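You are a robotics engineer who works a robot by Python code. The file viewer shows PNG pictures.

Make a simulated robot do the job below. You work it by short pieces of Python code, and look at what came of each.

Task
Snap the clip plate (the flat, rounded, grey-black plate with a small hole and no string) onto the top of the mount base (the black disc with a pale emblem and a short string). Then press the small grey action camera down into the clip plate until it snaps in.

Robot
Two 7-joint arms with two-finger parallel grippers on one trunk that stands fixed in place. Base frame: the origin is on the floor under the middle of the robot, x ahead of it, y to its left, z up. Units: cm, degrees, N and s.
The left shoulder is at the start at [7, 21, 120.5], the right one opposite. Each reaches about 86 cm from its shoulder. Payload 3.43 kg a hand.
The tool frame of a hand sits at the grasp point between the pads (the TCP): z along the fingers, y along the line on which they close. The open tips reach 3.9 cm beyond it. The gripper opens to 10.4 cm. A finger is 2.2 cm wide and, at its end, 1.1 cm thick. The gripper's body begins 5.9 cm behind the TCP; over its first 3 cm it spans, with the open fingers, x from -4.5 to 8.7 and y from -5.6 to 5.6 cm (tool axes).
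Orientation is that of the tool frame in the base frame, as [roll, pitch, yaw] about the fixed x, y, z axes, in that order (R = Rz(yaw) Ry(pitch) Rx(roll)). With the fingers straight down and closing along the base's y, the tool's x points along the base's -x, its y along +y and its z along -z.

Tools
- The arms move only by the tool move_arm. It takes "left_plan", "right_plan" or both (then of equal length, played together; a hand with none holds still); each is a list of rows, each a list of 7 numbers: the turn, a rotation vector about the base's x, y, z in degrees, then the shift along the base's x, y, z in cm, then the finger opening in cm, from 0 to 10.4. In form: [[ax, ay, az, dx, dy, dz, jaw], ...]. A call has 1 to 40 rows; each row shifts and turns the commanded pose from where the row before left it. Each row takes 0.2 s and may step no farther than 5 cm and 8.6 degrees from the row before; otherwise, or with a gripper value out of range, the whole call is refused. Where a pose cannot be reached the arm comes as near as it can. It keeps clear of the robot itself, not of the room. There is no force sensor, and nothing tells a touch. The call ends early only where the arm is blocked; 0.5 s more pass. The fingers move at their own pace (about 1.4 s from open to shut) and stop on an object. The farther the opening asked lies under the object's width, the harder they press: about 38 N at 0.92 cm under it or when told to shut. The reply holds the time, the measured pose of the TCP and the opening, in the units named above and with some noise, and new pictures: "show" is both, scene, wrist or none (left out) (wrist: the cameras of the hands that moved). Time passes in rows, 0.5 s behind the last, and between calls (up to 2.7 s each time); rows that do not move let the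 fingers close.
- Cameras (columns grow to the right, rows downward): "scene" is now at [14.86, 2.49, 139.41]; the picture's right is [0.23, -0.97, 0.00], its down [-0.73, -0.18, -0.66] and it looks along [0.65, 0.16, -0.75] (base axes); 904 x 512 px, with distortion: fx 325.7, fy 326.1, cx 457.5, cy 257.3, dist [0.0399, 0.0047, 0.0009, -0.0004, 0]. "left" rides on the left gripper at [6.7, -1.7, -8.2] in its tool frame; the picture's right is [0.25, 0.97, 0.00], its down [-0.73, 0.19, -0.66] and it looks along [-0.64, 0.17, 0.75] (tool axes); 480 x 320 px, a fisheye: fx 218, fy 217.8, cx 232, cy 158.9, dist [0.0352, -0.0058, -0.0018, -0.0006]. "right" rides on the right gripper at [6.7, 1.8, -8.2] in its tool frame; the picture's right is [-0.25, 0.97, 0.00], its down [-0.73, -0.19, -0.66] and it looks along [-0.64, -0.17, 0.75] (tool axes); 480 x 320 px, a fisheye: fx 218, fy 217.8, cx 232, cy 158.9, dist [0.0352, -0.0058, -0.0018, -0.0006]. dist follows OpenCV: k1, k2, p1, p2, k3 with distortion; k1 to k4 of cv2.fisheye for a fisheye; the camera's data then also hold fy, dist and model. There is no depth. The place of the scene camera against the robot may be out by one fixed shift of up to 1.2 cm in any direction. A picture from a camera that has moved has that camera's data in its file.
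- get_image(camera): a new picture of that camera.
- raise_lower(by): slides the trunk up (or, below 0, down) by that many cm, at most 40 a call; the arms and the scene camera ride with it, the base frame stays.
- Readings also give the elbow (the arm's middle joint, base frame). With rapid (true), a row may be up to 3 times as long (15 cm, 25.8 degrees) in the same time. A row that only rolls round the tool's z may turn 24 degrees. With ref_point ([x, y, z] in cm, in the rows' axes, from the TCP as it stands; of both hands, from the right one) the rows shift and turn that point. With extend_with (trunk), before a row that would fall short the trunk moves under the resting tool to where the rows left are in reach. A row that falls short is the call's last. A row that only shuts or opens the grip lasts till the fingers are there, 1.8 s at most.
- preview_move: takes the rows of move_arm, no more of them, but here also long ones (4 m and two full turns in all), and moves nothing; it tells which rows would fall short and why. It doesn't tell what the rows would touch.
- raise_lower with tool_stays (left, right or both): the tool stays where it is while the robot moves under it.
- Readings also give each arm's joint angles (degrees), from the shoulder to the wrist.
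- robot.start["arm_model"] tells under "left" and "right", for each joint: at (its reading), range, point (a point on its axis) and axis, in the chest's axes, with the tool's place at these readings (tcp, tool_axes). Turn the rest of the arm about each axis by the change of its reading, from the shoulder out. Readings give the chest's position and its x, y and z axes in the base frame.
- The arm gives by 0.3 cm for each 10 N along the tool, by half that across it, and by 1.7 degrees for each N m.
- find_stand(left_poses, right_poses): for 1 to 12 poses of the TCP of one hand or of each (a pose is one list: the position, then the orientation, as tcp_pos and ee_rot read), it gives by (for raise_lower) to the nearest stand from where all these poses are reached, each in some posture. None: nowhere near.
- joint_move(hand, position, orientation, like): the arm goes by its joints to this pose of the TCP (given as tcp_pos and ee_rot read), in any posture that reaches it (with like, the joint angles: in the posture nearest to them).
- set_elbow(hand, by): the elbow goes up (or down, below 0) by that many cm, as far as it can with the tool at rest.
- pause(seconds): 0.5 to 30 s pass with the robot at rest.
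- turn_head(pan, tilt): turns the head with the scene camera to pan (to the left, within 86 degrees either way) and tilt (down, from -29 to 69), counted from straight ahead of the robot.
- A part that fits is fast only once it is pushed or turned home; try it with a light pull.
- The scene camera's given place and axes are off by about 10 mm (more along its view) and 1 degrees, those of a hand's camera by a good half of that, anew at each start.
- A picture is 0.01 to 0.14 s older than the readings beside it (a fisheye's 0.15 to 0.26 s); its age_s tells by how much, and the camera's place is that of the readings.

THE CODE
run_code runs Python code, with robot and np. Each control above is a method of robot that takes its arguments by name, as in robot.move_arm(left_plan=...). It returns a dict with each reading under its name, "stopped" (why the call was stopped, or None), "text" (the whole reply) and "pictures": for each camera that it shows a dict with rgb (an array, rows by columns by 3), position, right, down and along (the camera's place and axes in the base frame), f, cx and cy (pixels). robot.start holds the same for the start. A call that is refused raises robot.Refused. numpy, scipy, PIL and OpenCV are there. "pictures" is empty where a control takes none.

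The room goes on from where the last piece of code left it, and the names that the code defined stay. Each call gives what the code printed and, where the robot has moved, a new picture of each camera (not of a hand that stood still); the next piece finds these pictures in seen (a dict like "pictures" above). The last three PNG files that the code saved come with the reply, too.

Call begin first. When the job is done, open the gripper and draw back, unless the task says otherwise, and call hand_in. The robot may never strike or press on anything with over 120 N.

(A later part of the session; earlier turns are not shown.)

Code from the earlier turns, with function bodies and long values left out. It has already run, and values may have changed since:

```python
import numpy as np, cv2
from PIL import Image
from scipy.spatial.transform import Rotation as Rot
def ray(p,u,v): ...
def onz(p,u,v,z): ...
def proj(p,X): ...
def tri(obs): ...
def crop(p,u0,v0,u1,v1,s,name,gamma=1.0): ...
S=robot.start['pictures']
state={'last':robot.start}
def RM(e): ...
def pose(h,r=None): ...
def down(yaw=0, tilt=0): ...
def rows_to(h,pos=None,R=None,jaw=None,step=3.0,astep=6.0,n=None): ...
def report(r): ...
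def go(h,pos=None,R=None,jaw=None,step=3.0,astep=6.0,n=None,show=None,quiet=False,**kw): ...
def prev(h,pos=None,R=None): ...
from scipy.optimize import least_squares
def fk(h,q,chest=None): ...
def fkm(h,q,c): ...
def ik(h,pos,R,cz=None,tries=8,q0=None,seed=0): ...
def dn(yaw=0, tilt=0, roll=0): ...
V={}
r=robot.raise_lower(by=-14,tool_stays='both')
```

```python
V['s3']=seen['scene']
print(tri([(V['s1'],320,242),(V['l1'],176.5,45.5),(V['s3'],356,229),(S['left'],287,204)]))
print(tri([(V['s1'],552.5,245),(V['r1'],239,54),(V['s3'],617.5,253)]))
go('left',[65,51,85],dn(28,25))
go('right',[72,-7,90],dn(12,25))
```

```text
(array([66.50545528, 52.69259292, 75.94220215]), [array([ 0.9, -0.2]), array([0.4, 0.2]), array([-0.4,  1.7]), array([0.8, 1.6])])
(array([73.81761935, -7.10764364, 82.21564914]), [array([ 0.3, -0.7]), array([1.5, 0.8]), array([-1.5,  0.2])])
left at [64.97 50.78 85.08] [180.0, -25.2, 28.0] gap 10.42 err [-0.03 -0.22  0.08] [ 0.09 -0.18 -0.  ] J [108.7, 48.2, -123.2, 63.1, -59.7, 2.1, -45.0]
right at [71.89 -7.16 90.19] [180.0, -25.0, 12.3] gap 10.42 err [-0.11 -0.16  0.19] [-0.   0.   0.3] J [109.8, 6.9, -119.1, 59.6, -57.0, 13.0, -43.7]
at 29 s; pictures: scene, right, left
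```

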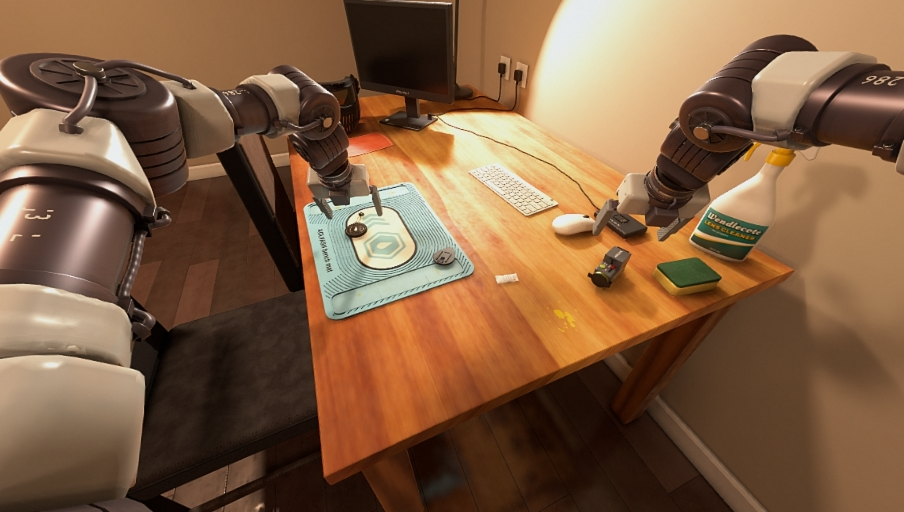

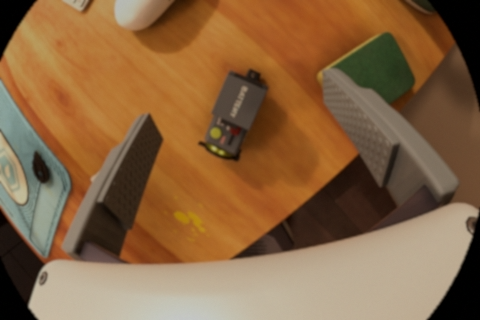

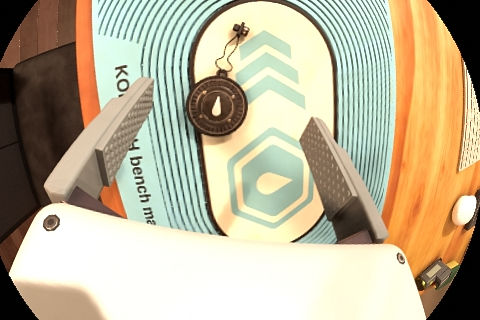

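```python
V['l2']=seen['left'];V['r2']=seen['right']
crop(V['l2'],165,15,285,145,8,'a.png',0.6)
crop(V['r2'],180,55,290,175,8,'b.png',0.7)
go('left',[64,38,88],dn(15,25))
go('left',[64,27,85],dn(8,25))
V['l3']=robot.get_image(camera='left')['pictures']['left']
crop(V['l3'],165,45,285,165,8,'c.png',0.6)
```

```text
left at [64.11 37.74 88.24] [-179.9, -25.1, 15.1] gap 10.42 err [ 0.11 -0.26  0.24] [ 0.11 -0.07  0.14] J [114.6, 45.1, -119.9, 83.7, -64.3, -1.9, -36.9]
left at [64.1  26.77 84.96] [-179.9, -25.1, 8.3] gap 10.42 err [ 0.1  -0.23 -0.04] [ 0.1  -0.09  0.34] J [109.9, 36.2, -117.8, 90.6, -62.1, -6.6, -28.0]
at 32 s; pictures: scene, left, a.png, b.png, c.png
```

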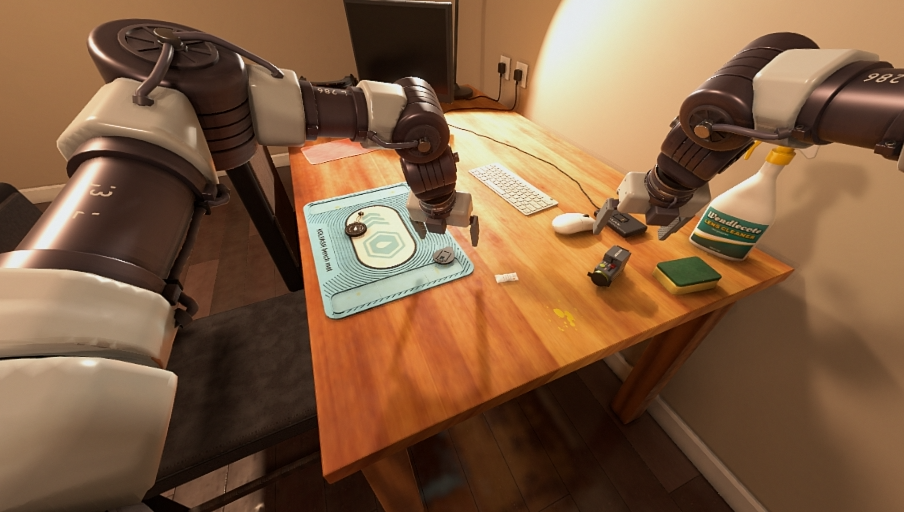

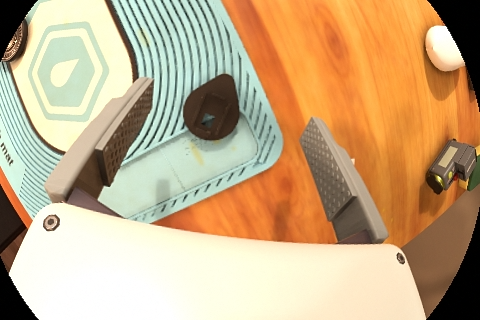

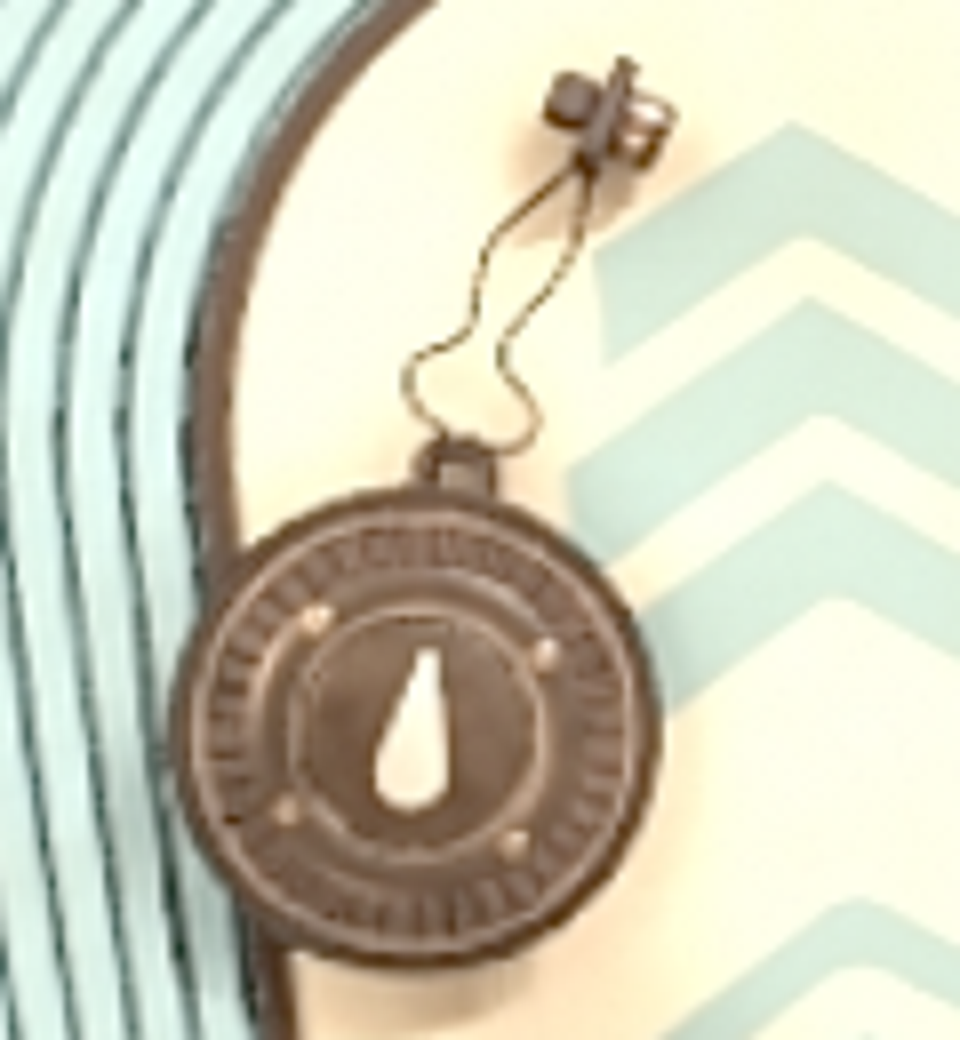

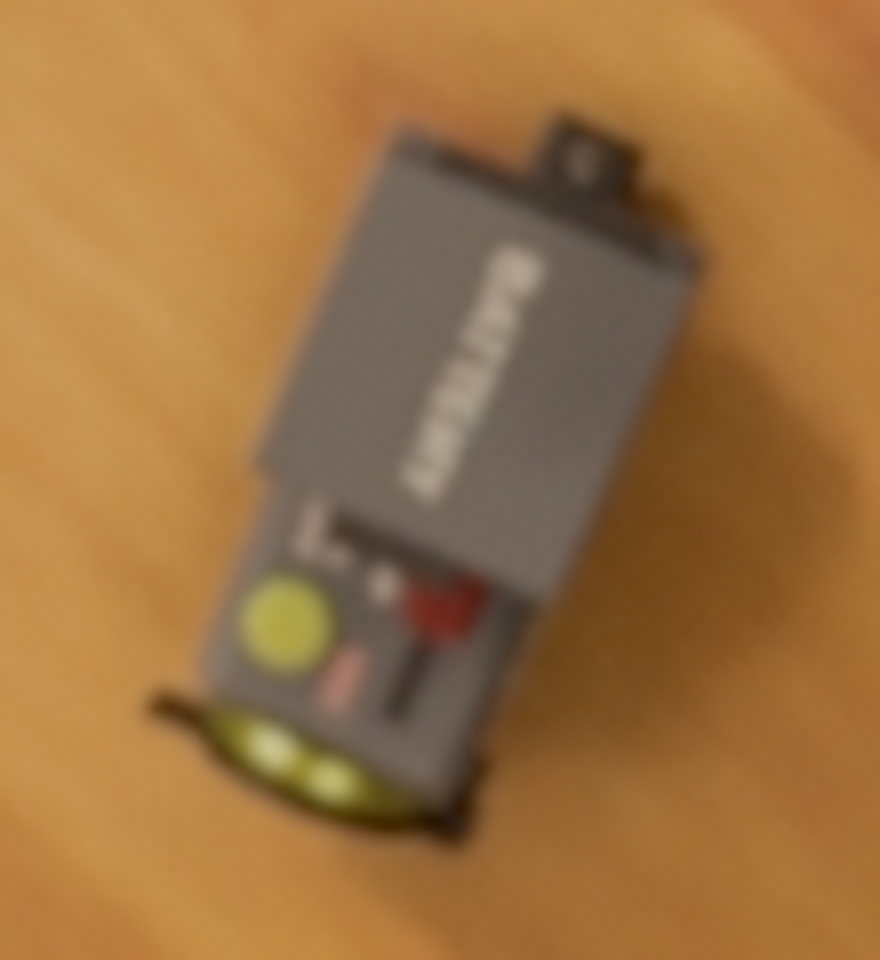

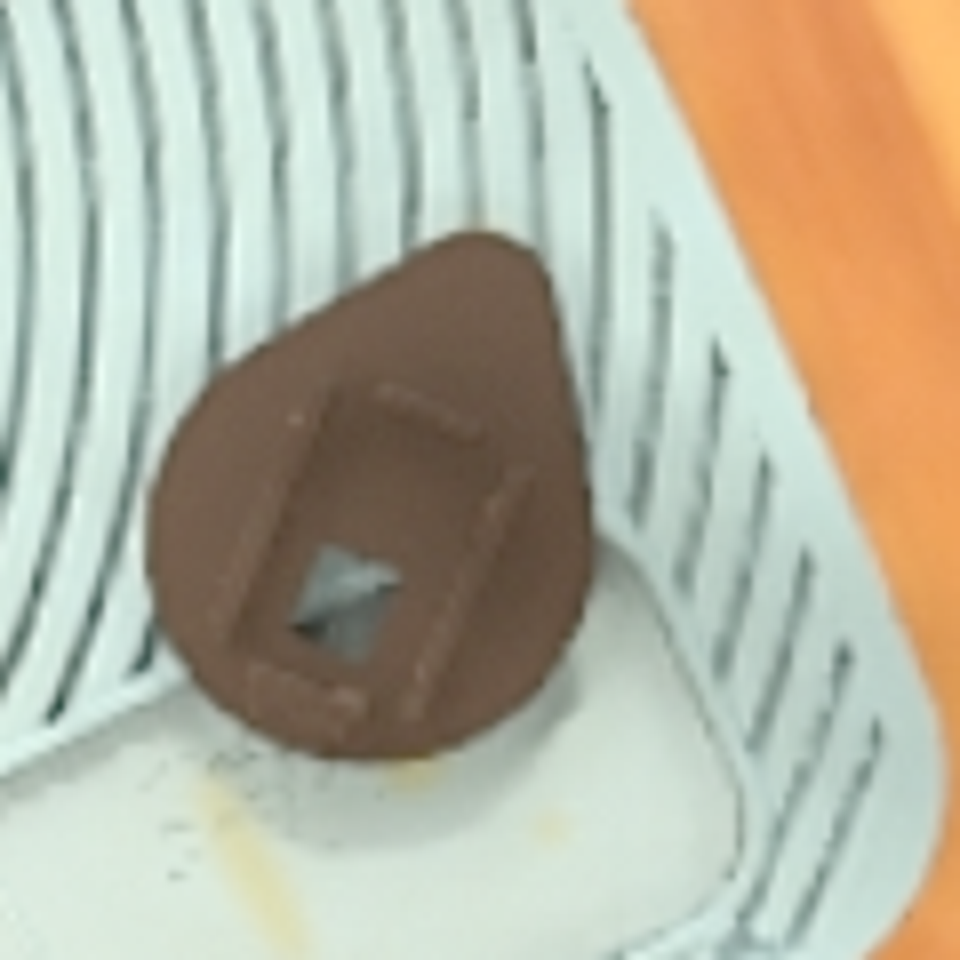

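```python
LV=[]
def snap(h='left',store=True):
    robot.pause(seconds=0.5)
    r=robot.get_image(camera=h); p=dict(r['pictures'][h])
    if h+'_tcp_pos' in r: state['last']=r
    p['tcp']=pose(h)
    if store: (LV if h=='left' else RV).append(p)
    return p
RV=[]
r=robot.get_image(camera='left'); print(r.keys())
print(tri([(V['l3'],208,120),(V['l1'],292.5,154.5)]))
for tilt,roll,pos in[(5,0,[64,28,83]),(5,45,[64,28,83]),(5,90,[64,28,83]),(5,-45,[64,28,83]),(5,-90,[64,28,83])]:
    prev('left',pos,dn(8,tilt,roll))
```

```text
dict_keys(['stopped', 'text', 'taken', 'pictures'])
(array([64.31277956, 28.1879888 , 75.8014449 ]), [array([ 0.2, -2.3]), array([-0.5,  1.2])])
every row is in reach
every row is in reach
every row is in reach
every row is in reach
every row is in reach
at 32 s; pictures: scene
```

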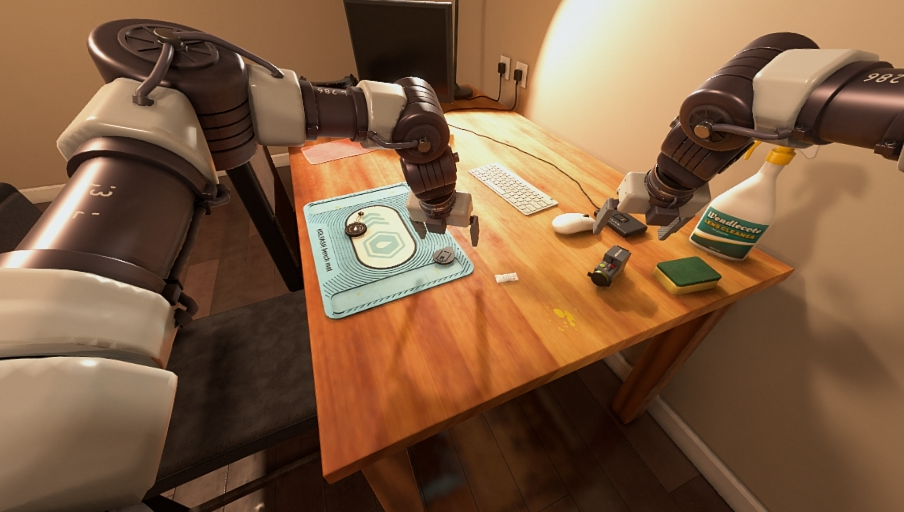

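```python
def snap(h='left',store=True):
    state['last']=robot.pause(seconds=0.5)
    r=robot.get_image(camera=h); p=dict(r['pictures'][h])
    p['tcp']=pose(h)
    if store: (LV if h=='left' else RV).append(p)
    return p
def montage(ps,X,half=45,s=5,name='a.png',gamma=0.6,cols=3):
    tiles=[]
    for p in ps:
        u,v=proj(p,X)[0]; u=int(round(u));v=int(round(v))
        im=np.pad(p['rgb'],((200,200),(200,200),(0,0)))[v+200-half:v+200+half,u+200-half:u+200+half]
        im=(255*(im/255.)**gamma).astype(np.uint8)
        tiles.append(cv2.resize(im,None,fx=s,fy=s,interpolation=cv2.INTER_CUBIC))
    while len(tiles)%cols: tiles.append(np.zeros_like(tiles[0]))
    Image.fromarray(np.vstack([np.hstack(tiles[i:i+cols]) for i in range(0,len(tiles),cols)])).save(name)
snap()
for roll in (0,50,100,-50,-100):
    go('left',[64.5,28,83.5],dn(8,5,roll),astep=8); snap()
montage(LV,[65.2,28,75.8],half=42,s=5)
```

```text
left at [64.57 27.67 83.57] [180.0, -4.9, 7.9] gap 10.42 err [ 0.07 -0.33  0.07] [-0.01  0.1  -0.1 ] J [106.5, 24.7, -122.1, 61.0, -71.0, 21.5, -45.0]
left at [64.36 27.75 83.48] [-176.0, -3.4, -42.2] gap 10.42 err [-0.14 -0.25 -0.02] [-0.   -0.25 -0.08] J [108.4, 24.6, -126.8, 64.0, -66.8, 23.3, -91.6]
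left at [64.44 27.72 83.51] [-174.9, 0.8, -91.9] gap 10.42 err [-0.06 -0.28  0.01] [-0.07 -0.17  0.06] J [108.2, 24.2, -127.1, 63.3, -66.6, 23.9, -141.7]
left at [64.53 27.78 83.5 ] [176.3, -3.2, 58.1] gap 10.42 err [ 0.03 -0.22  0.  ] [ 0.06  0.12 -0.  ] J [104.9, 25.2, -117.4, 59.5, -74.7, 18.6, 2.6]
left at [64.53 27.8  83.48] [175.1, 0.9, 108.1] gap 10.42 err [ 0.03 -0.2  -0.02] [-0.04  0.01  0.14] J [104.7, 25.5, -117.1, 59.7, -74.6, 18.2, 52.8]
at 47 s; pictures: scene, left, a.png
```

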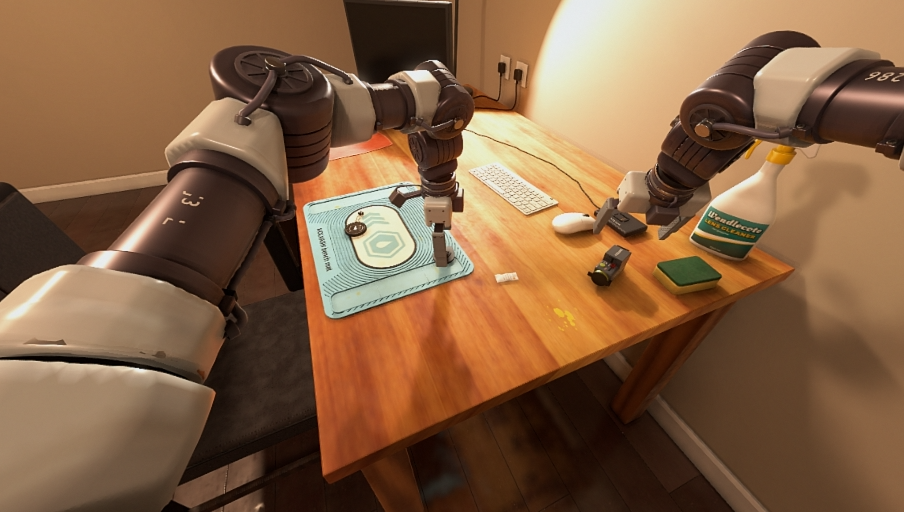

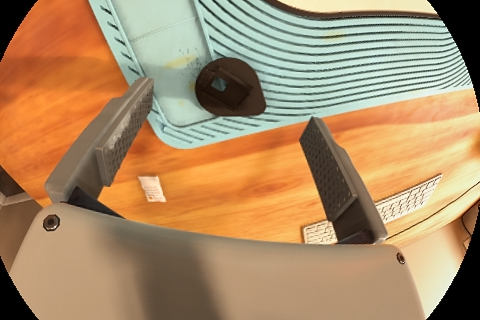

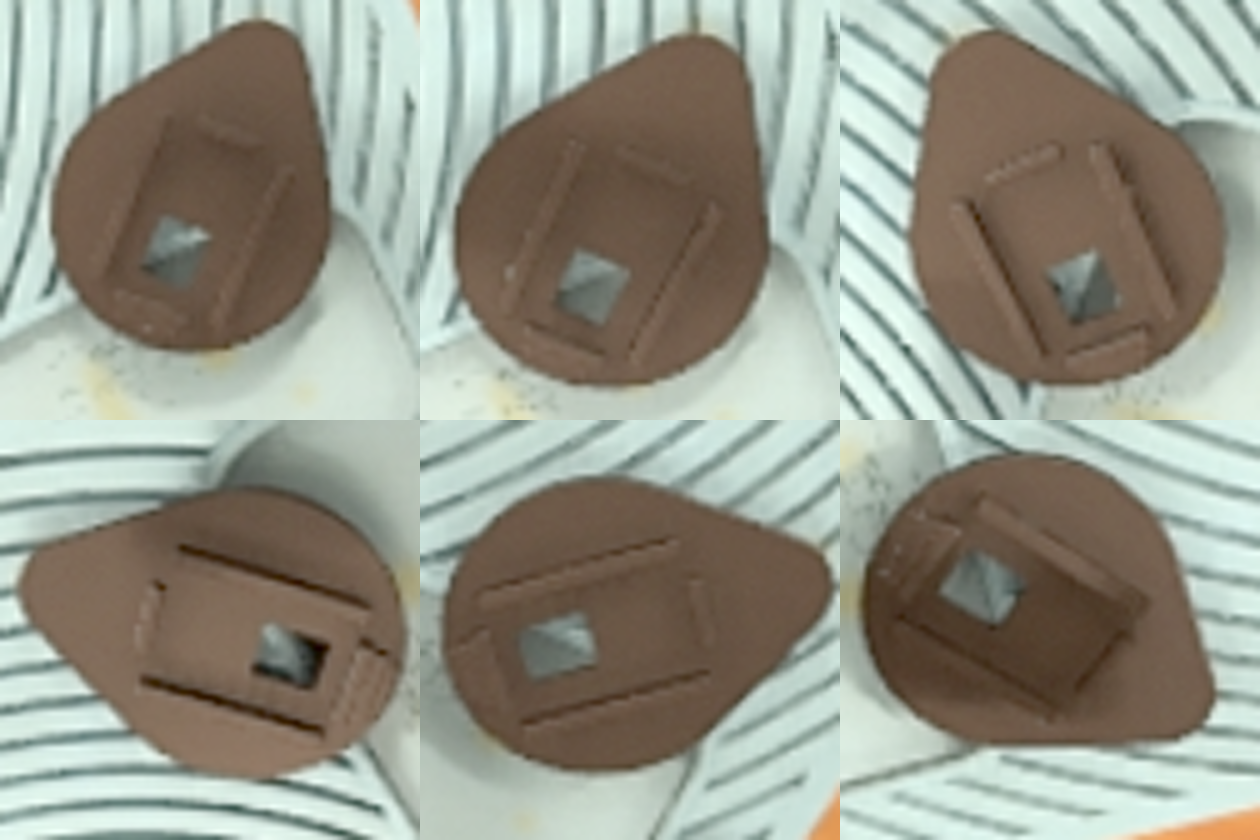

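```python
def az(a): return np.array([np.cos(np.radians(a)),np.sin(np.radians(a)),0])
P0=np.array([65.2,28,75.8])
go('left',[62,32,85],down(-60,15))
t=P0-7*az(-50); t[2]=81.5
prev('left',t,down(-50,35))
go('left',t,down(-50,35)); p=snap()
montage([p],P0,half=42,s=10,cols=1)
```

```text
left at [62.02 31.89 85.03] [-179.7, 15.1, 119.8] gap 10.42 err [ 0.02 -0.11  0.03] [-0.23  0.2  -0.28] J [104.3, 40.8, -108.5, 67.6, -72.5, 21.6, 59.2]
every row is in reach
left at [60.77 33.28 81.48] [-179.8, 34.9, 130.0] gap 10.42 err [ 0.07 -0.08 -0.02] [-0.03  0.19 -0.11] J [91.6, 59.1, -97.0, 83.8, -52.0, 15.3, 69.4]
at 50 s; pictures: scene, left, a.png
```

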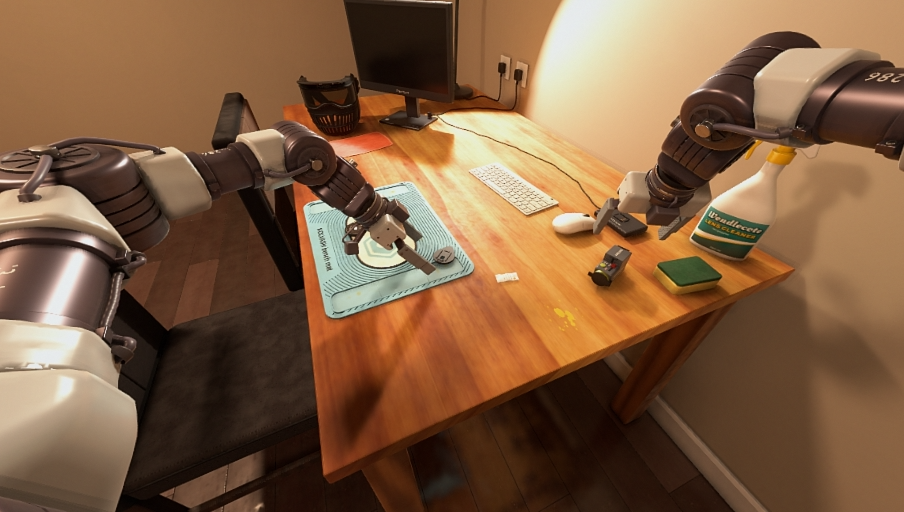

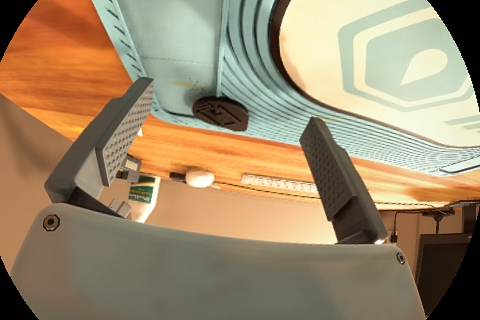

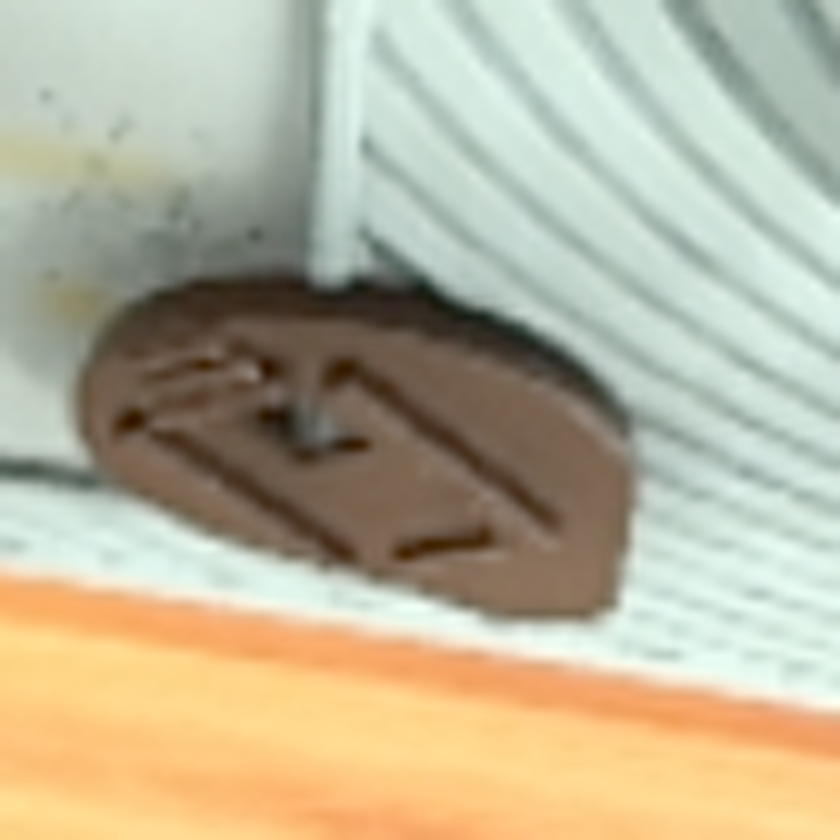

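```python
print(tri([(V['s1'],157,103),(V['s3'],227,95)]))
print(tri([(V['s1'],157,167),(V['s3'],213,143)]))
B0=np.array([66.5,52.7,75.9])
t=B0-7*az(0); t[2]=81.5
prev('left',[58,45,86],down(-10,35))
print(ik('left',t,down(0,35),q0=state['last']['left_joint angles'],tries=1))
print(ik('left',B0-7*az(-20)+[0,0,5.6],down(-20,35),q0=state['last']['left_joint angles'],tries=1))
```

```text
(array([ 96.9050609 , 119.55938578,  91.55563479]), [array([-1.2,  0.2]), array([ 1. , -0.1])])
(array([68.77605602, 93.230135  , 90.71767732]), [array([-0.2,  0.1]), array([ 0.2, -0. ])])
every row is in reach
[(35.0, [91.0, 72.0, -97.0, 81.0, -49.0, -4.0, 99.0], [21.0, 54.0, 106.0])]
[(34.0, [91.0, 68.0, -100.0, 63.0, -50.0, 18.0, 72.0], [23.0, 53.0, 107.0])]
at 50 s; pictures: scene
```

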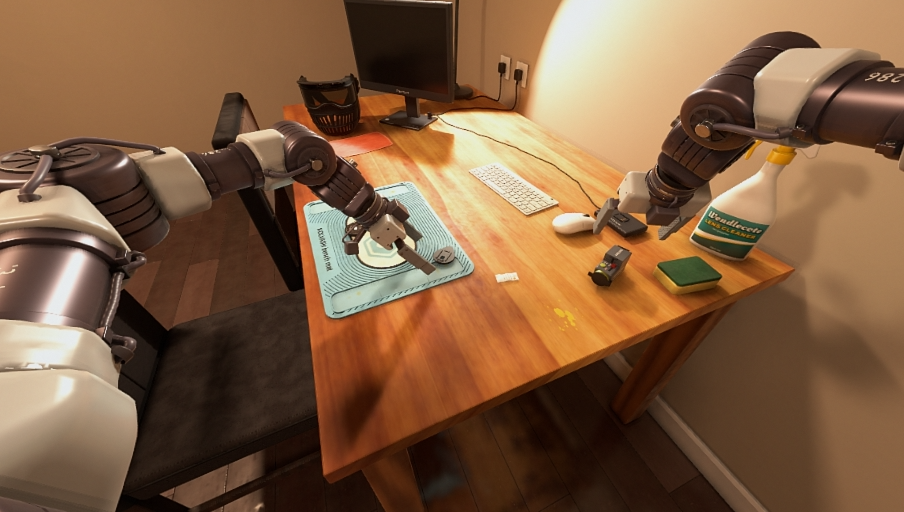

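```python
go('left',[58,40,85],down(-25,35)); snap()
go('left',[58,53,84],down(-5,35)); snap()
go('left',[61,53,81],down(-5,35)); p=snap()
def upright(p,X,half=4.0,px=800,name=None,gamma=0.6):
    # virtual pinhole looking at X from the camera, world z up
    o=np.array(p['position']); f=np.array(X,float)-o; D=np.linalg.norm(f); f/=D
    r=np.cross(f,[0,0,1.]); r/=np.linalg.norm(r); d=np.cross(f,r)
    g=np.linspace(-half,half,px); gx,gy=np.meshgrid(g,g)
    W=np.array(X)+gx[...,None]*r+gy[...,None]*d
    uv=proj(p,W.reshape(-1,3)).reshape(px,px,2).astype(np.float32)
    im=cv2.remap(p['rgb'],uv[...,0],uv[...,1],cv2.INTER_CUBIC)
    im=(255*(im/255.)**gamma).astype(np.uint8)
    if name: Image.fromarray(im).save(name)
    return im
upright(p,B0,name='a.png');upright(LV[-2],B0,name='b.png');upright(LV[6],P0,name='c.png');
```

```text
left at [57.92 39.94 85.02] [-179.6, 35.1, 155.2] gap 10.42 err [-0.08 -0.06  0.02] [-0.34  0.05 -0.03] J [91.6, 70.5, -91.1, 96.0, -55.0, 0.3, 90.7]
left at [58.01 52.89 83.98] [179.9, 35.0, 174.9] gap 10.42 err [ 0.01 -0.11 -0.02] [ 0.08 -0.01 -0.04] J [87.4, 74.7, -86.8, 82.4, -55.4, -2.3, 91.6]
left at [60.96 52.92 81.01] [-179.9, 34.9, 174.8] gap 10.42 err [-0.04 -0.08  0.01] [-0.07  0.11 -0.26] J [83.8, 69.1, -87.6, 74.2, -51.0, -1.0, 89.1]
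at 55 s; pictures: scene, left, a.png, b.png, c.png
```

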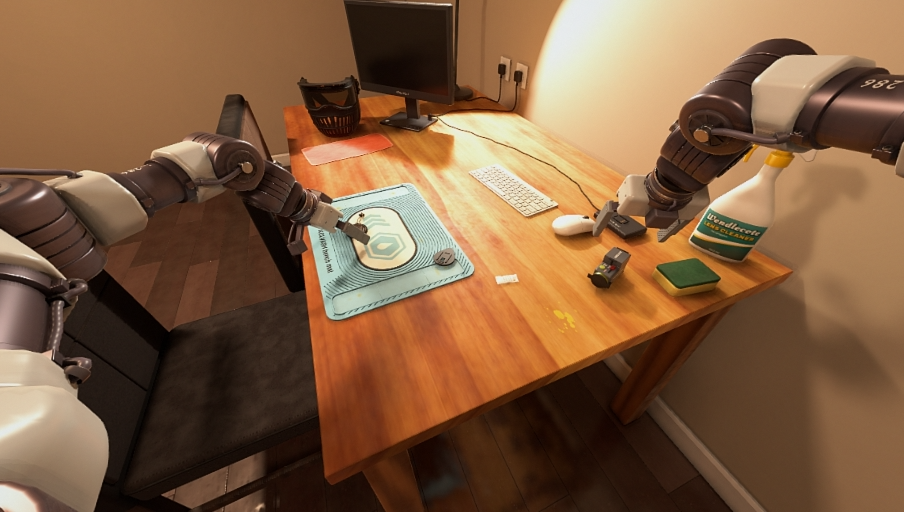

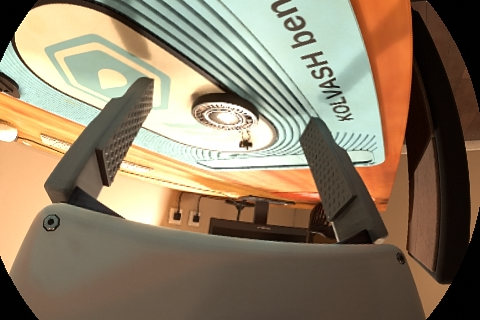

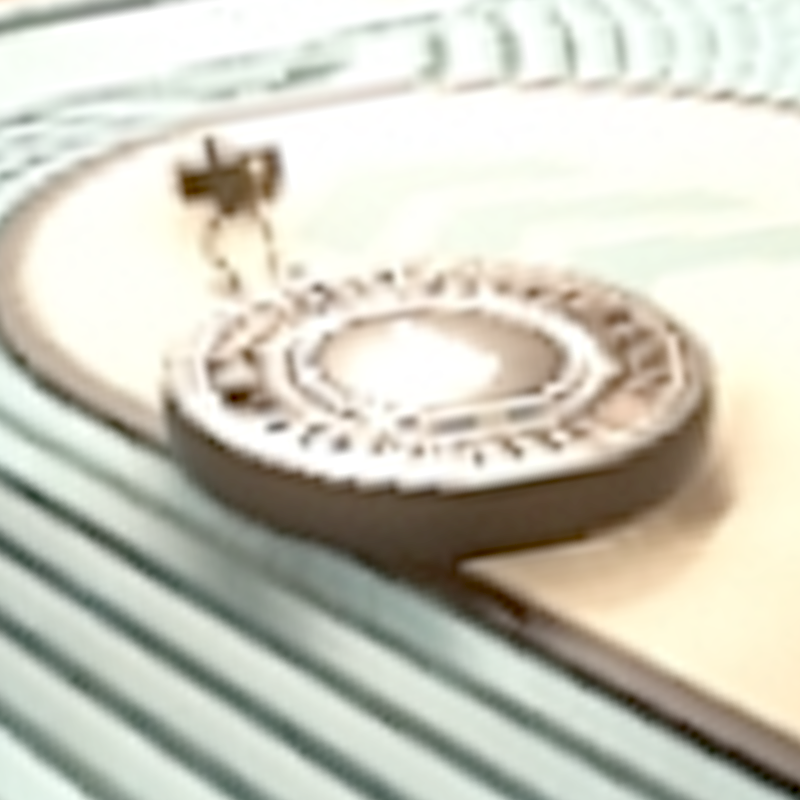

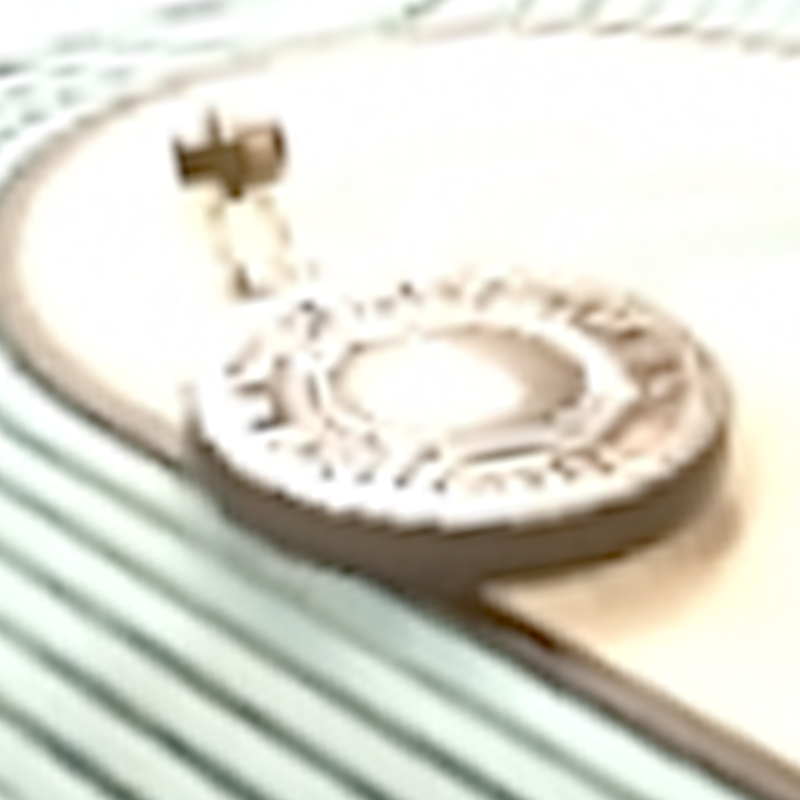

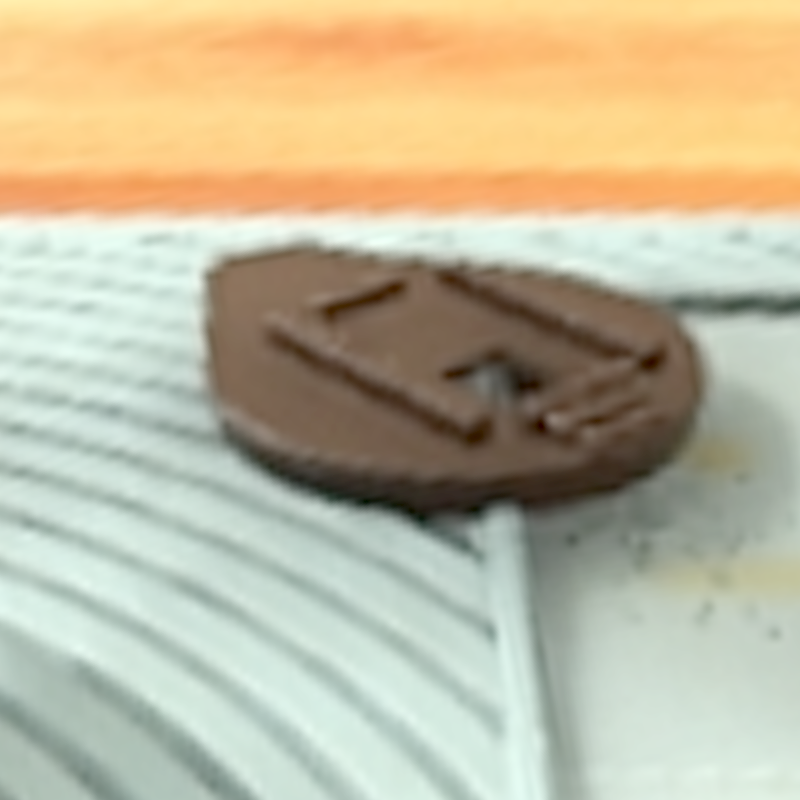

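```python
go('left',[62,50,86],down(-30,20)); snap()
R1=dn(28,22,-100)
go('left',[65,51,85],R1); snap()
for roll in(-50,0,50,95):
    go('left',[65.5,52,84.5],dn(28,22,roll),astep=8); snap()
montage(LV[-6:],B0,half=42,s=5)
```

```text
left at [62.15 49.74 85.93] [-179.9, 19.9, 149.8] gap 10.42 err [ 0.15 -0.26 -0.07] [-0.03  0.13 -0.23] J [100.9, 49.7, -103.0, 43.5, -75.0, 19.8, 56.9]
left at [64.96 50.69 84.96] [158.6, 3.6, 127.2] gap 10.42 err [-0.04 -0.31 -0.04] [-0.08  0.31 -0.1 ] J [102.5, 47.1, -109.9, 54.8, -68.2, 0.1, 46.6]
left at [65.47 51.8  84.55] [163.2, -14.0, 80.0] gap 10.42 err [-0.03 -0.2   0.05] [ 0.13  0.37 -0.02] J [106.3, 44.5, -124.5, 53.1, -60.4, 9.1, 0.4]
left at [65.42 51.87 84.48] [-179.9, -21.9, 28.0] gap 10.42 err [-0.08 -0.13 -0.02] [0.03 0.13 0.04] J [106.1, 44.7, -125.2, 53.8, -59.4, 9.1, -48.9]
left at [65.49 51.76 84.38] [-162.7, -13.7, -24.2] gap 10.42 err [-0.01 -0.24 -0.12] [ 0.19  0.17 -0.06] J [107.2, 44.2, -127.9, 54.5, -58.1, 10.2, -97.4]
left at [65.57 51.84 84.54] [-158.1, 1.9, -66.8] gap 10.42 err [ 0.07 -0.16  0.04] [ 0.02  0.03 -0.16] J [106.7, 44.5, -126.7, 54.2, -58.5, 9.7, -143.1]
at 70 s; pictures: scene, left, a.png
```

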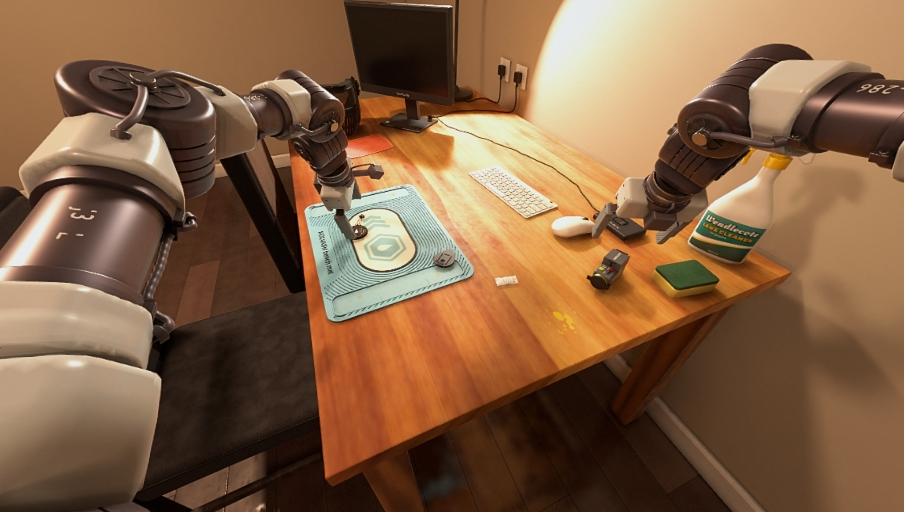

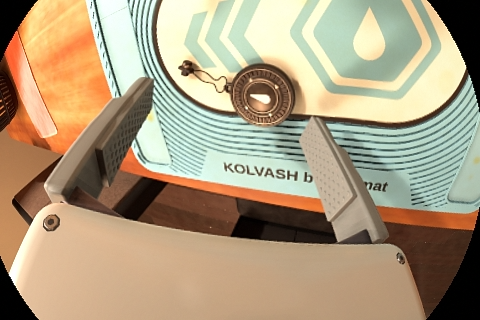

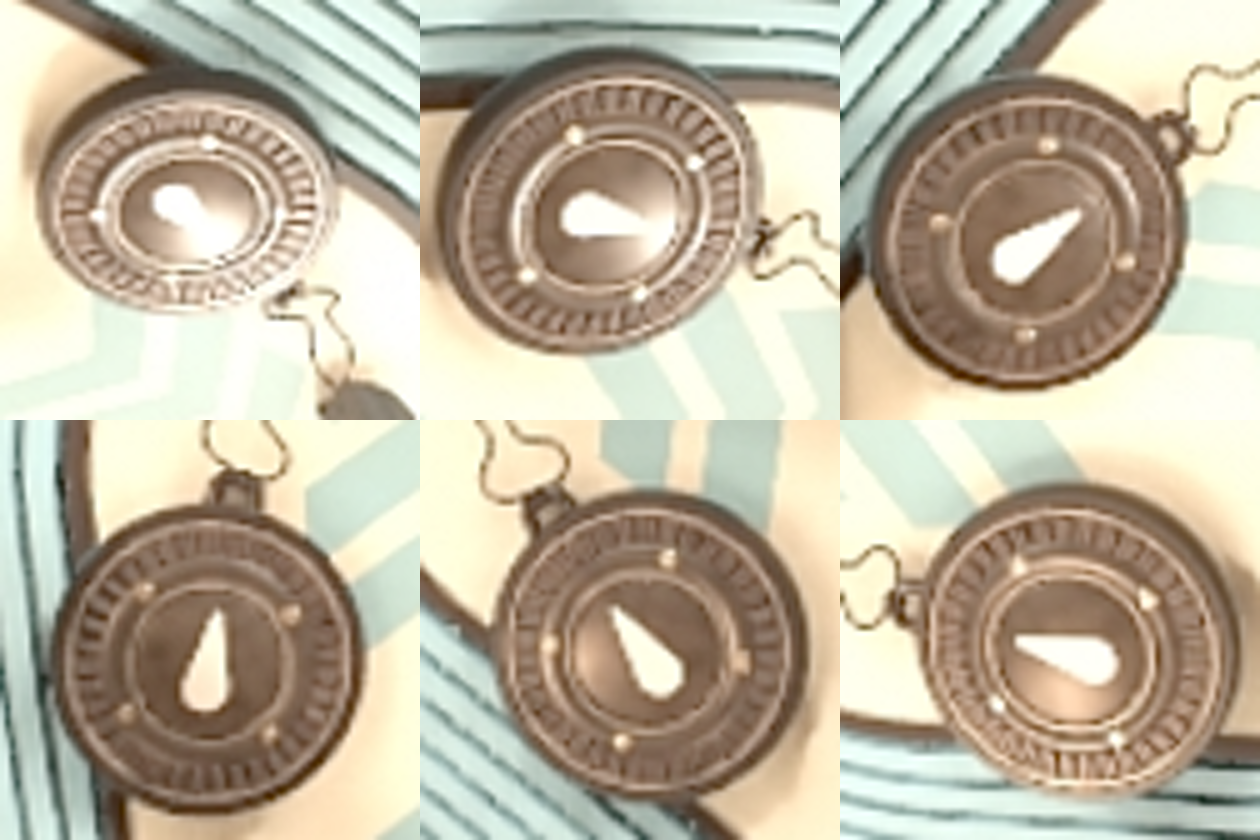

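```python
def corr(p,d):
    # d: rotvec deg (camera axes), shift cm (camera axes)
    q=dict(p); A=np.stack([p['right'],p['down'],p['along']],1).astype(float)
    U,_,Vt=np.linalg.svd(A); A=U@Vt
    q['position']=np.array(p['position'])+A@np.array(d[3:6])
    B=A@Rot.from_rotvec(d[:3],degrees=True).as_matrix()
    q['right'],q['down'],q['along']=B[:,0],B[:,1],B[:,2]
    return q
MASKL=np.ones((320,480),np.uint8)
for poly in([(0,320),(10,255),(42,200),(42,180),(105,95),(140,72),(158,76),(158,110),(115,190),(130,215),(240,232),(335,238),(296,140),(310,112),(328,116),(356,160),(392,235),(410,255),(435,320)],):
    cv2.fillPoly(MASKL,[np.array(poly)],0)
yy,xx=np.mgrid[:320,:480]; MASKL[np.hypot(xx-232,yy-159)>232]=0
def ortho(p,x0,x1,y0,y1,z,s,mask=None):
    gx,gy=np.meshgrid(np.arange(x0,x1,1/s),np.arange(y1,y0,-1/s))
    W=np.stack([gx,gy,np.full_like(gx,z)],-1)
    uv=proj(p,W.reshape(-1,3)).reshape(gx.shape+(2,)).astype(np.float32)
    im=cv2.remap(p['rgb'],uv[...,0],uv[...,1],cv2.INTER_CUBIC)
    if mask is None: return im
    m=cv2.remap(mask,uv[...,0],uv[...,1],cv2.INTER_NEAREST)
    o=np.array(p['position']); dist=np.linalg.norm(W-o,axis=-1); el=(o[2]-z)/dist
    m[(el<0.4)|(dist>36)]=0
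    return im,m
def build_tracks(views,d,z,mask,box,s=10,hw=14,sr=10,thr=0.85):
    x0,x1,y0,y1=box
    cs=[corr(p,d) for p in views]
    O=[ortho(c,x0,x1,y0,y1,z,s,mask) for c in cs]
    G=[cv2.GaussianBlur(cv2.cvtColor(o[0],cv2.COLOR_RGB2GRAY).astype(np.float32),(0,0),0.8) for o in O]
    M=[cv2.erode(o[1],np.ones((2*hw+3,2*hw+3),np.uint8),borderValue=0) for o in O]
    tracks=[];used=[]
    for i in range(len(views)):
        pts=cv2.goodFeaturesToTrack(G[i],60,0.05,12,mask=M[i],blockSize=9)
        if pts is None: continue
        for (u,v) in pts[:,0].astype(int):
            if any(abs(u-a)+abs(v-b)<10 for a,b in used): continue
            X=np.array([x0+u/s,y1-v/s,z])
            if np.linalg.norm(X[:2]-P0[:2])<5.5 or np.linalg.norm(X[:2]-B0[:2])<5: continue
            T=G[i][v-hw:v+hw+1,u-hw:u+hw+1]; tr=[(i,)+tuple(proj(cs[i],X)[0])]
            for j in range(len(views)):
                if j==i or not M[j][v,u] or v<hw+sr or u<hw+sr: continue
                Wn=G[j][v-hw-sr:v+hw+sr+1,u-hw-sr:u+hw+sr+1]
                if Wn.shape!=(2*(hw+sr)+1,)*2: continue
                c=cv2.matchTemplate(Wn,T,cv2.TM_CCOEFF_NORMED); b,a=np.unravel_index(c.argmax(),c.shape)
                if c[b,a]<thr or min(a,b)==0 or max(a,b)==2*sr: continue
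                c2=c.copy(); c2[max(0,b-3):b+4,max(0,a-3):a+4]=-1
                if c2.max()>c[b,a]-0.05: continue
                da=0.5*(c[b,a-1]-c[b,a+1])/(c[b,a-1]-2*c[b,a]+c[b,a+1]); db=0.5*(c[b-1,a]-c[b+1,a])/(c[b-1,a]-2*c[b,a]+c[b+1,a])
                Xj=np.array([x0+(u+a+da-sr)/s,y1-(v+b+db-sr)/s,z]); tr.append((j,)+tuple(proj(cs[j],Xj)[0]))
            if len(tr)>=3: tracks.append((X,tr)); used.append((u,v))
    return tracks
def bundle(views,tracks,d0):
    # rays in camera frame
    idx=[];dirs=[];tid=[]
    for k,(X,tr) in enumerate(tracks):
        for j,u,v in tr:
            p=views[j]; o,w=ray(p,u,v); A=np.stack([p['right'],p['down'],p['along']],1)
            idx.append(j);dirs.append(np.linalg.solve(A,w));tid.append(k)
    idx=np.array(idx);dirs=np.array(dirs);tid=np.array(tid); wts=np.ones(len(idx))
    def solve(d):
        cs=[corr(p,d) for p in views]
        A=np.array([np.stack([c['right'],c['down'],c['along']],1) for c in cs])[idx]; o=np.array([c['position'] for c in cs])[idx]
        w=np.einsum('nij,nj->ni',A,dirs); w/=np.linalg.norm(w,axis=1)[:,None]
        Mx=(np.eye(3)-w[:,:,None]*w[:,None,:])*wts[:,None,None]
        AA=np.zeros((len(tracks),3,3));bb=np.zeros((len(tracks),3))
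        np.add.at(AA,tid,Mx);np.add.at(bb,tid,np.einsum('nij,nj->ni',Mx,o))
        X=np.linalg.solve(AA+1e-9*np.eye(3),bb[...,None])[...,0]
        e=X[tid]-o; e/=np.linalg.norm(e,axis=1)[:,None]
        return X,np.cross(e,w)*218
    d=np.array(d0,float)
    for it in range(5):
        o=least_squares(lambda d:np.r_[(solve(d)[1]*np.sqrt(wts)[:,None]).ravel(),d[:3]/0.6*0.5,d[3:]/0.6*0.5],d)
        d=o.x; X,e=solve(d); en=np.linalg.norm(e,axis=1); wts=1/(1+(en/0.8)**2)
    print('n',len(tracks),len(idx),'med err',np.median(en).round(2),'d',d.round(3),'sd',(np.sqrt(np.diag(np.linalg.inv(o.jac.T@o.jac)))*0.5).round(3))
    print('per view',[(int((idx==j).sum()),round(float(np.median(en[idx==j])),2) if (idx==j).any() else None) for j in range(len(views))])
    return d,X
dL=np.zeros(6); zm=75.0
for it in range(3):
    tr=build_tracks(LV,dL,zm,MASKL,(40,90,15,75),sr=10 if it==0 else 6)
    dL,X=bundle(LV,tr,dL); zm=np.median(X[:,2]); print('z',zm,np.percentile(X[:,2],[10,25,75,90]))
```

```text
n 48 173 med err 0.7 d [-1.034  1.142 -0.908 -0.218 -0.136 -0.188] sd [0.113 0.128 0.131 0.037 0.046 0.083]
per view [(14, 1.62), (10, 1.61), (5, 1.04), (7, 0.17), (4, 0.41), (4, 0.2), (1, 5.6), (10, 0.16), (15, 0.59), (7, 1.57), (20, 0.97), (10, 0.96), (14, 0.76), (7, 0.43), (27, 0.29), (18, 1.39)]
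z 75.68896665121432 [75.49399598 75.57600849 75.78497617 76.17517232]
n 44 169 med err 0.74 d [-0.887  0.698 -0.436 -0.144  0.053 -0.229] sd [0.103 0.111 0.103 0.034 0.048 0.054]
per view [(13, 1.69), (13, 1.52), (8, 0.63), (5, 0.18), (3, 1.99), (5, 1.63), (3, 1.86), (11, 0.28), (13, 1.04), (9, 1.43), (18, 0.65), (10, 0.7), (9, 0.72), (8, 0.57), (25, 0.36), (16, 1.35)]
z 76.00184783030377 [75.65717816 75.93193208 76.05630022 76.41447023]
n 46 173 med err 0.62 d [-0.635  0.277  0.066 -0.061  0.178 -0.204] sd [0.092 0.079 0.061 0.028 0.045 0.039]
per view [(10, 1.08), (10, 0.57), (11, 0.21), (8, 0.27), (4, 1.37), (4, 0.49), (2, 2.39), (8, 0.21), (13, 1.17), (10, 1.09), (19, 0.52), (14, 0.62), (8, 1.67), (8, 0.53), (28, 0.3), (16, 1.05)]
z 76.16953976461153 [76.06863958 76.12620475 76.22788508 76.36265327]
at 70 s; pictures: none, as the robot has not moved
```

```python
for it in range(4):
    tr=build_tracks(LV,dL,zm,MASKL,(40,90,15,75),sr=7,thr=0.8)
    dL,X=bundle(LV,tr,dL); zm=np.median(X[:,2]); print('z',zm,np.percentile(X[:,2],[10,25,75,90]))
ims=[]
for j in(0,2,7,10,12,15):
    im,m=ortho(corr(LV[j],dL),45,85,18,70,zm,10,MASKL); im=im*m[...,None]
    for Xk,t in tr:
        for jj,u,v in t:
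            if jj==j:
                w=onz(corr(LV[j],dL),u,v,zm); cv2.circle(im,(int((w[0]-45)*10),int((70-w[1])*10)),3,(255,0,0),1)
    ims.append(im)
Image.fromarray(np.vstack([np.hstack(ims[:3]),np.hstack(ims[3:])])).save('a.png')
```

```text
n 56 212 med err 0.61 d [-0.373  0.38  -0.09  -0.096  0.337 -0.194] sd [0.084 0.063 0.057 0.022 0.04  0.039]
per view [(13, 1.27), (12, 0.5), (14, 0.26), (8, 0.33), (8, 0.98), (7, 0.39), (5, 2.32), (14, 0.21), (13, 1.12), (10, 1.24), (26, 0.31), (15, 0.79), (11, 0.92), (10, 0.67), (29, 0.29), (17, 1.07)]
z 76.27399105035965 [76.16886321 76.23092671 76.37056426 76.41780329]
n 50 188 med err 0.64 d [-0.678  0.542 -0.177 -0.148  0.326 -0.329] sd [0.085 0.069 0.059 0.024 0.041 0.036]
per view [(15, 0.6), (13, 0.61), (16, 0.26), (5, 0.18), (9, 0.8), (5, 0.28), (4, 1.59), (13, 0.22), (12, 1.01), (9, 1.46), (20, 0.42), (12, 0.8), (9, 1.54), (8, 0.73), (23, 0.59), (15, 1.24)]
z 76.40520449558782 [76.29491025 76.34466636 76.51834808 76.61748349]
n 43 163 med err 0.65 d [-0.617  0.447 -0.031 -0.124  0.249 -0.26 ] sd [0.093 0.07  0.059 0.026 0.046 0.042]
per view [(9, 1.24), (12, 0.54), (12, 0.38), (5, 0.19), (8, 1.2), (4, 0.38), (3, 1.63), (10, 0.2), (10, 1.25), (7, 1.08), (18, 0.36), (9, 0.76), (10, 1.72), (9, 0.71), (22, 0.52), (15, 1.23)]
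z 76.31743257313458 [76.20063107 76.24260827 76.3917332  76.52734948]
n 49 196 med err 0.63 d [-0.617  0.469 -0.148 -0.118  0.265 -0.251] sd [0.082 0.063 0.051 0.023 0.04  0.034]
per view [(12, 0.95), (12, 0.54), (13, 0.3), (7, 0.17), (8, 1.33), (5, 0.16), (3, 1.33), (15, 0.16), (12, 1.15), (9, 1.15), (22, 0.41), (11, 0.78), (13, 0.89), (10, 0.7), (27, 0.45), (17, 1.22)]
z 76.3389161393293 [76.19590379 76.24248187 76.42460968 76.61781373]
at 70 s; pictures: a.png
```

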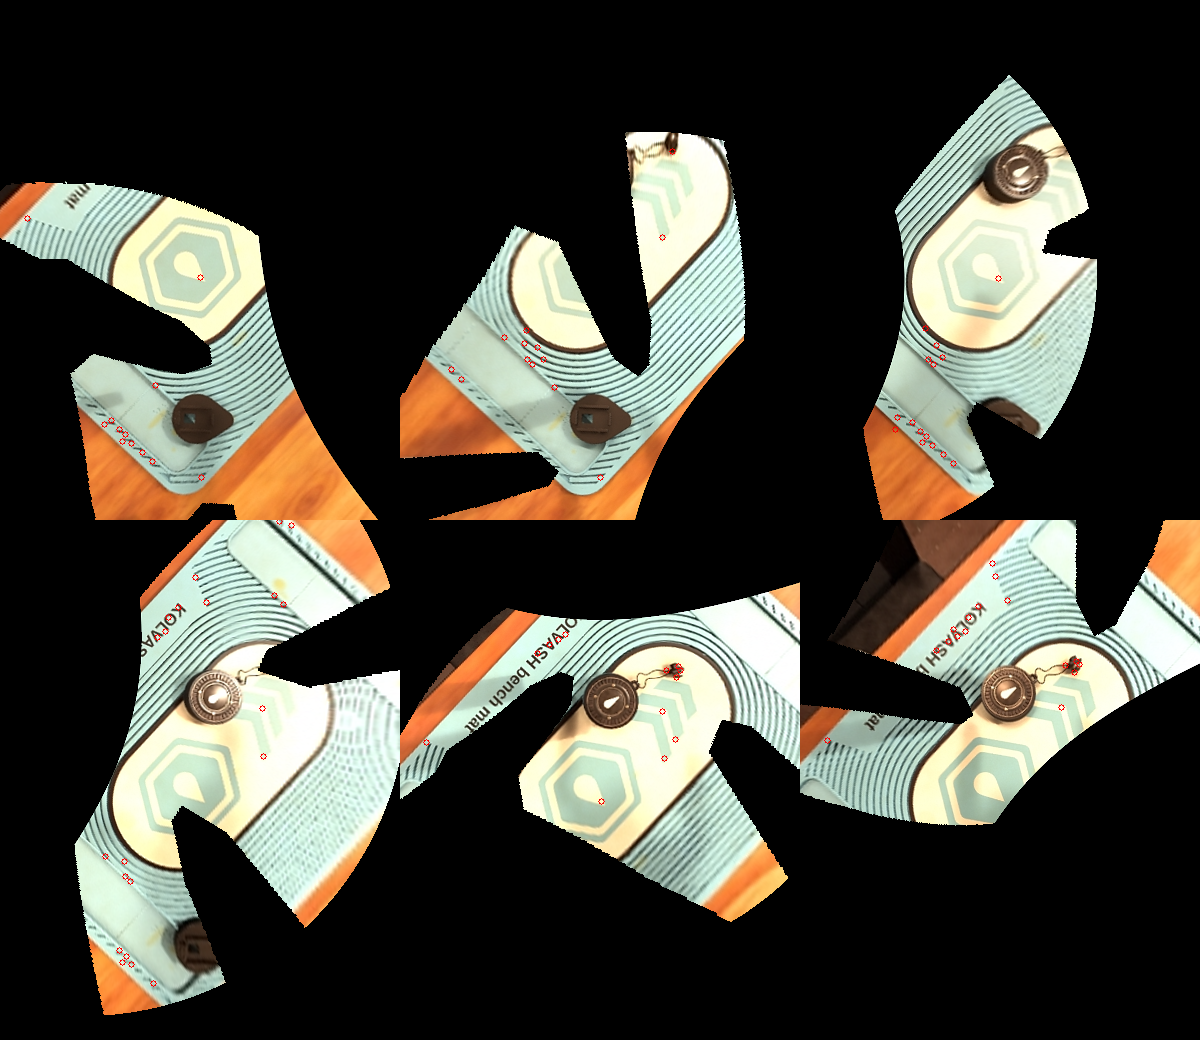

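```python
def ortho2(p,x0,x1,y0,y1,z,s,mask,elmin=0.3,dmax=42):
    gx,gy=np.meshgrid(np.arange(x0,x1,1/s),np.arange(y1,y0,-1/s))
    W=np.stack([gx,gy,np.full_like(gx,z)],-1)
    uv=proj(p,W.reshape(-1,3)).reshape(gx.shape+(2,)).astype(np.float32)
    im=cv2.remap(p['rgb'],uv[...,0],uv[...,1],cv2.INTER_CUBIC)
    m=cv2.remap(mask,uv[...,0],uv[...,1],cv2.INTER_NEAREST)
    o=np.array(p['position']); dist=np.linalg.norm(W-o,axis=-1); el=(o[2]-z)/dist
    m[(el<elmin)|(dist>dmax)]=0
    return im,m
LA=LV+[V['l1'],V['l2']]
im,m=ortho2(corr(V['l1'],np.zeros(6)),42,88,18,70,75.0,20,MASKL)
Image.fromarray(im*m[...,None]).save('a.png')
```

```text
at 70 s; pictures: a.png
```

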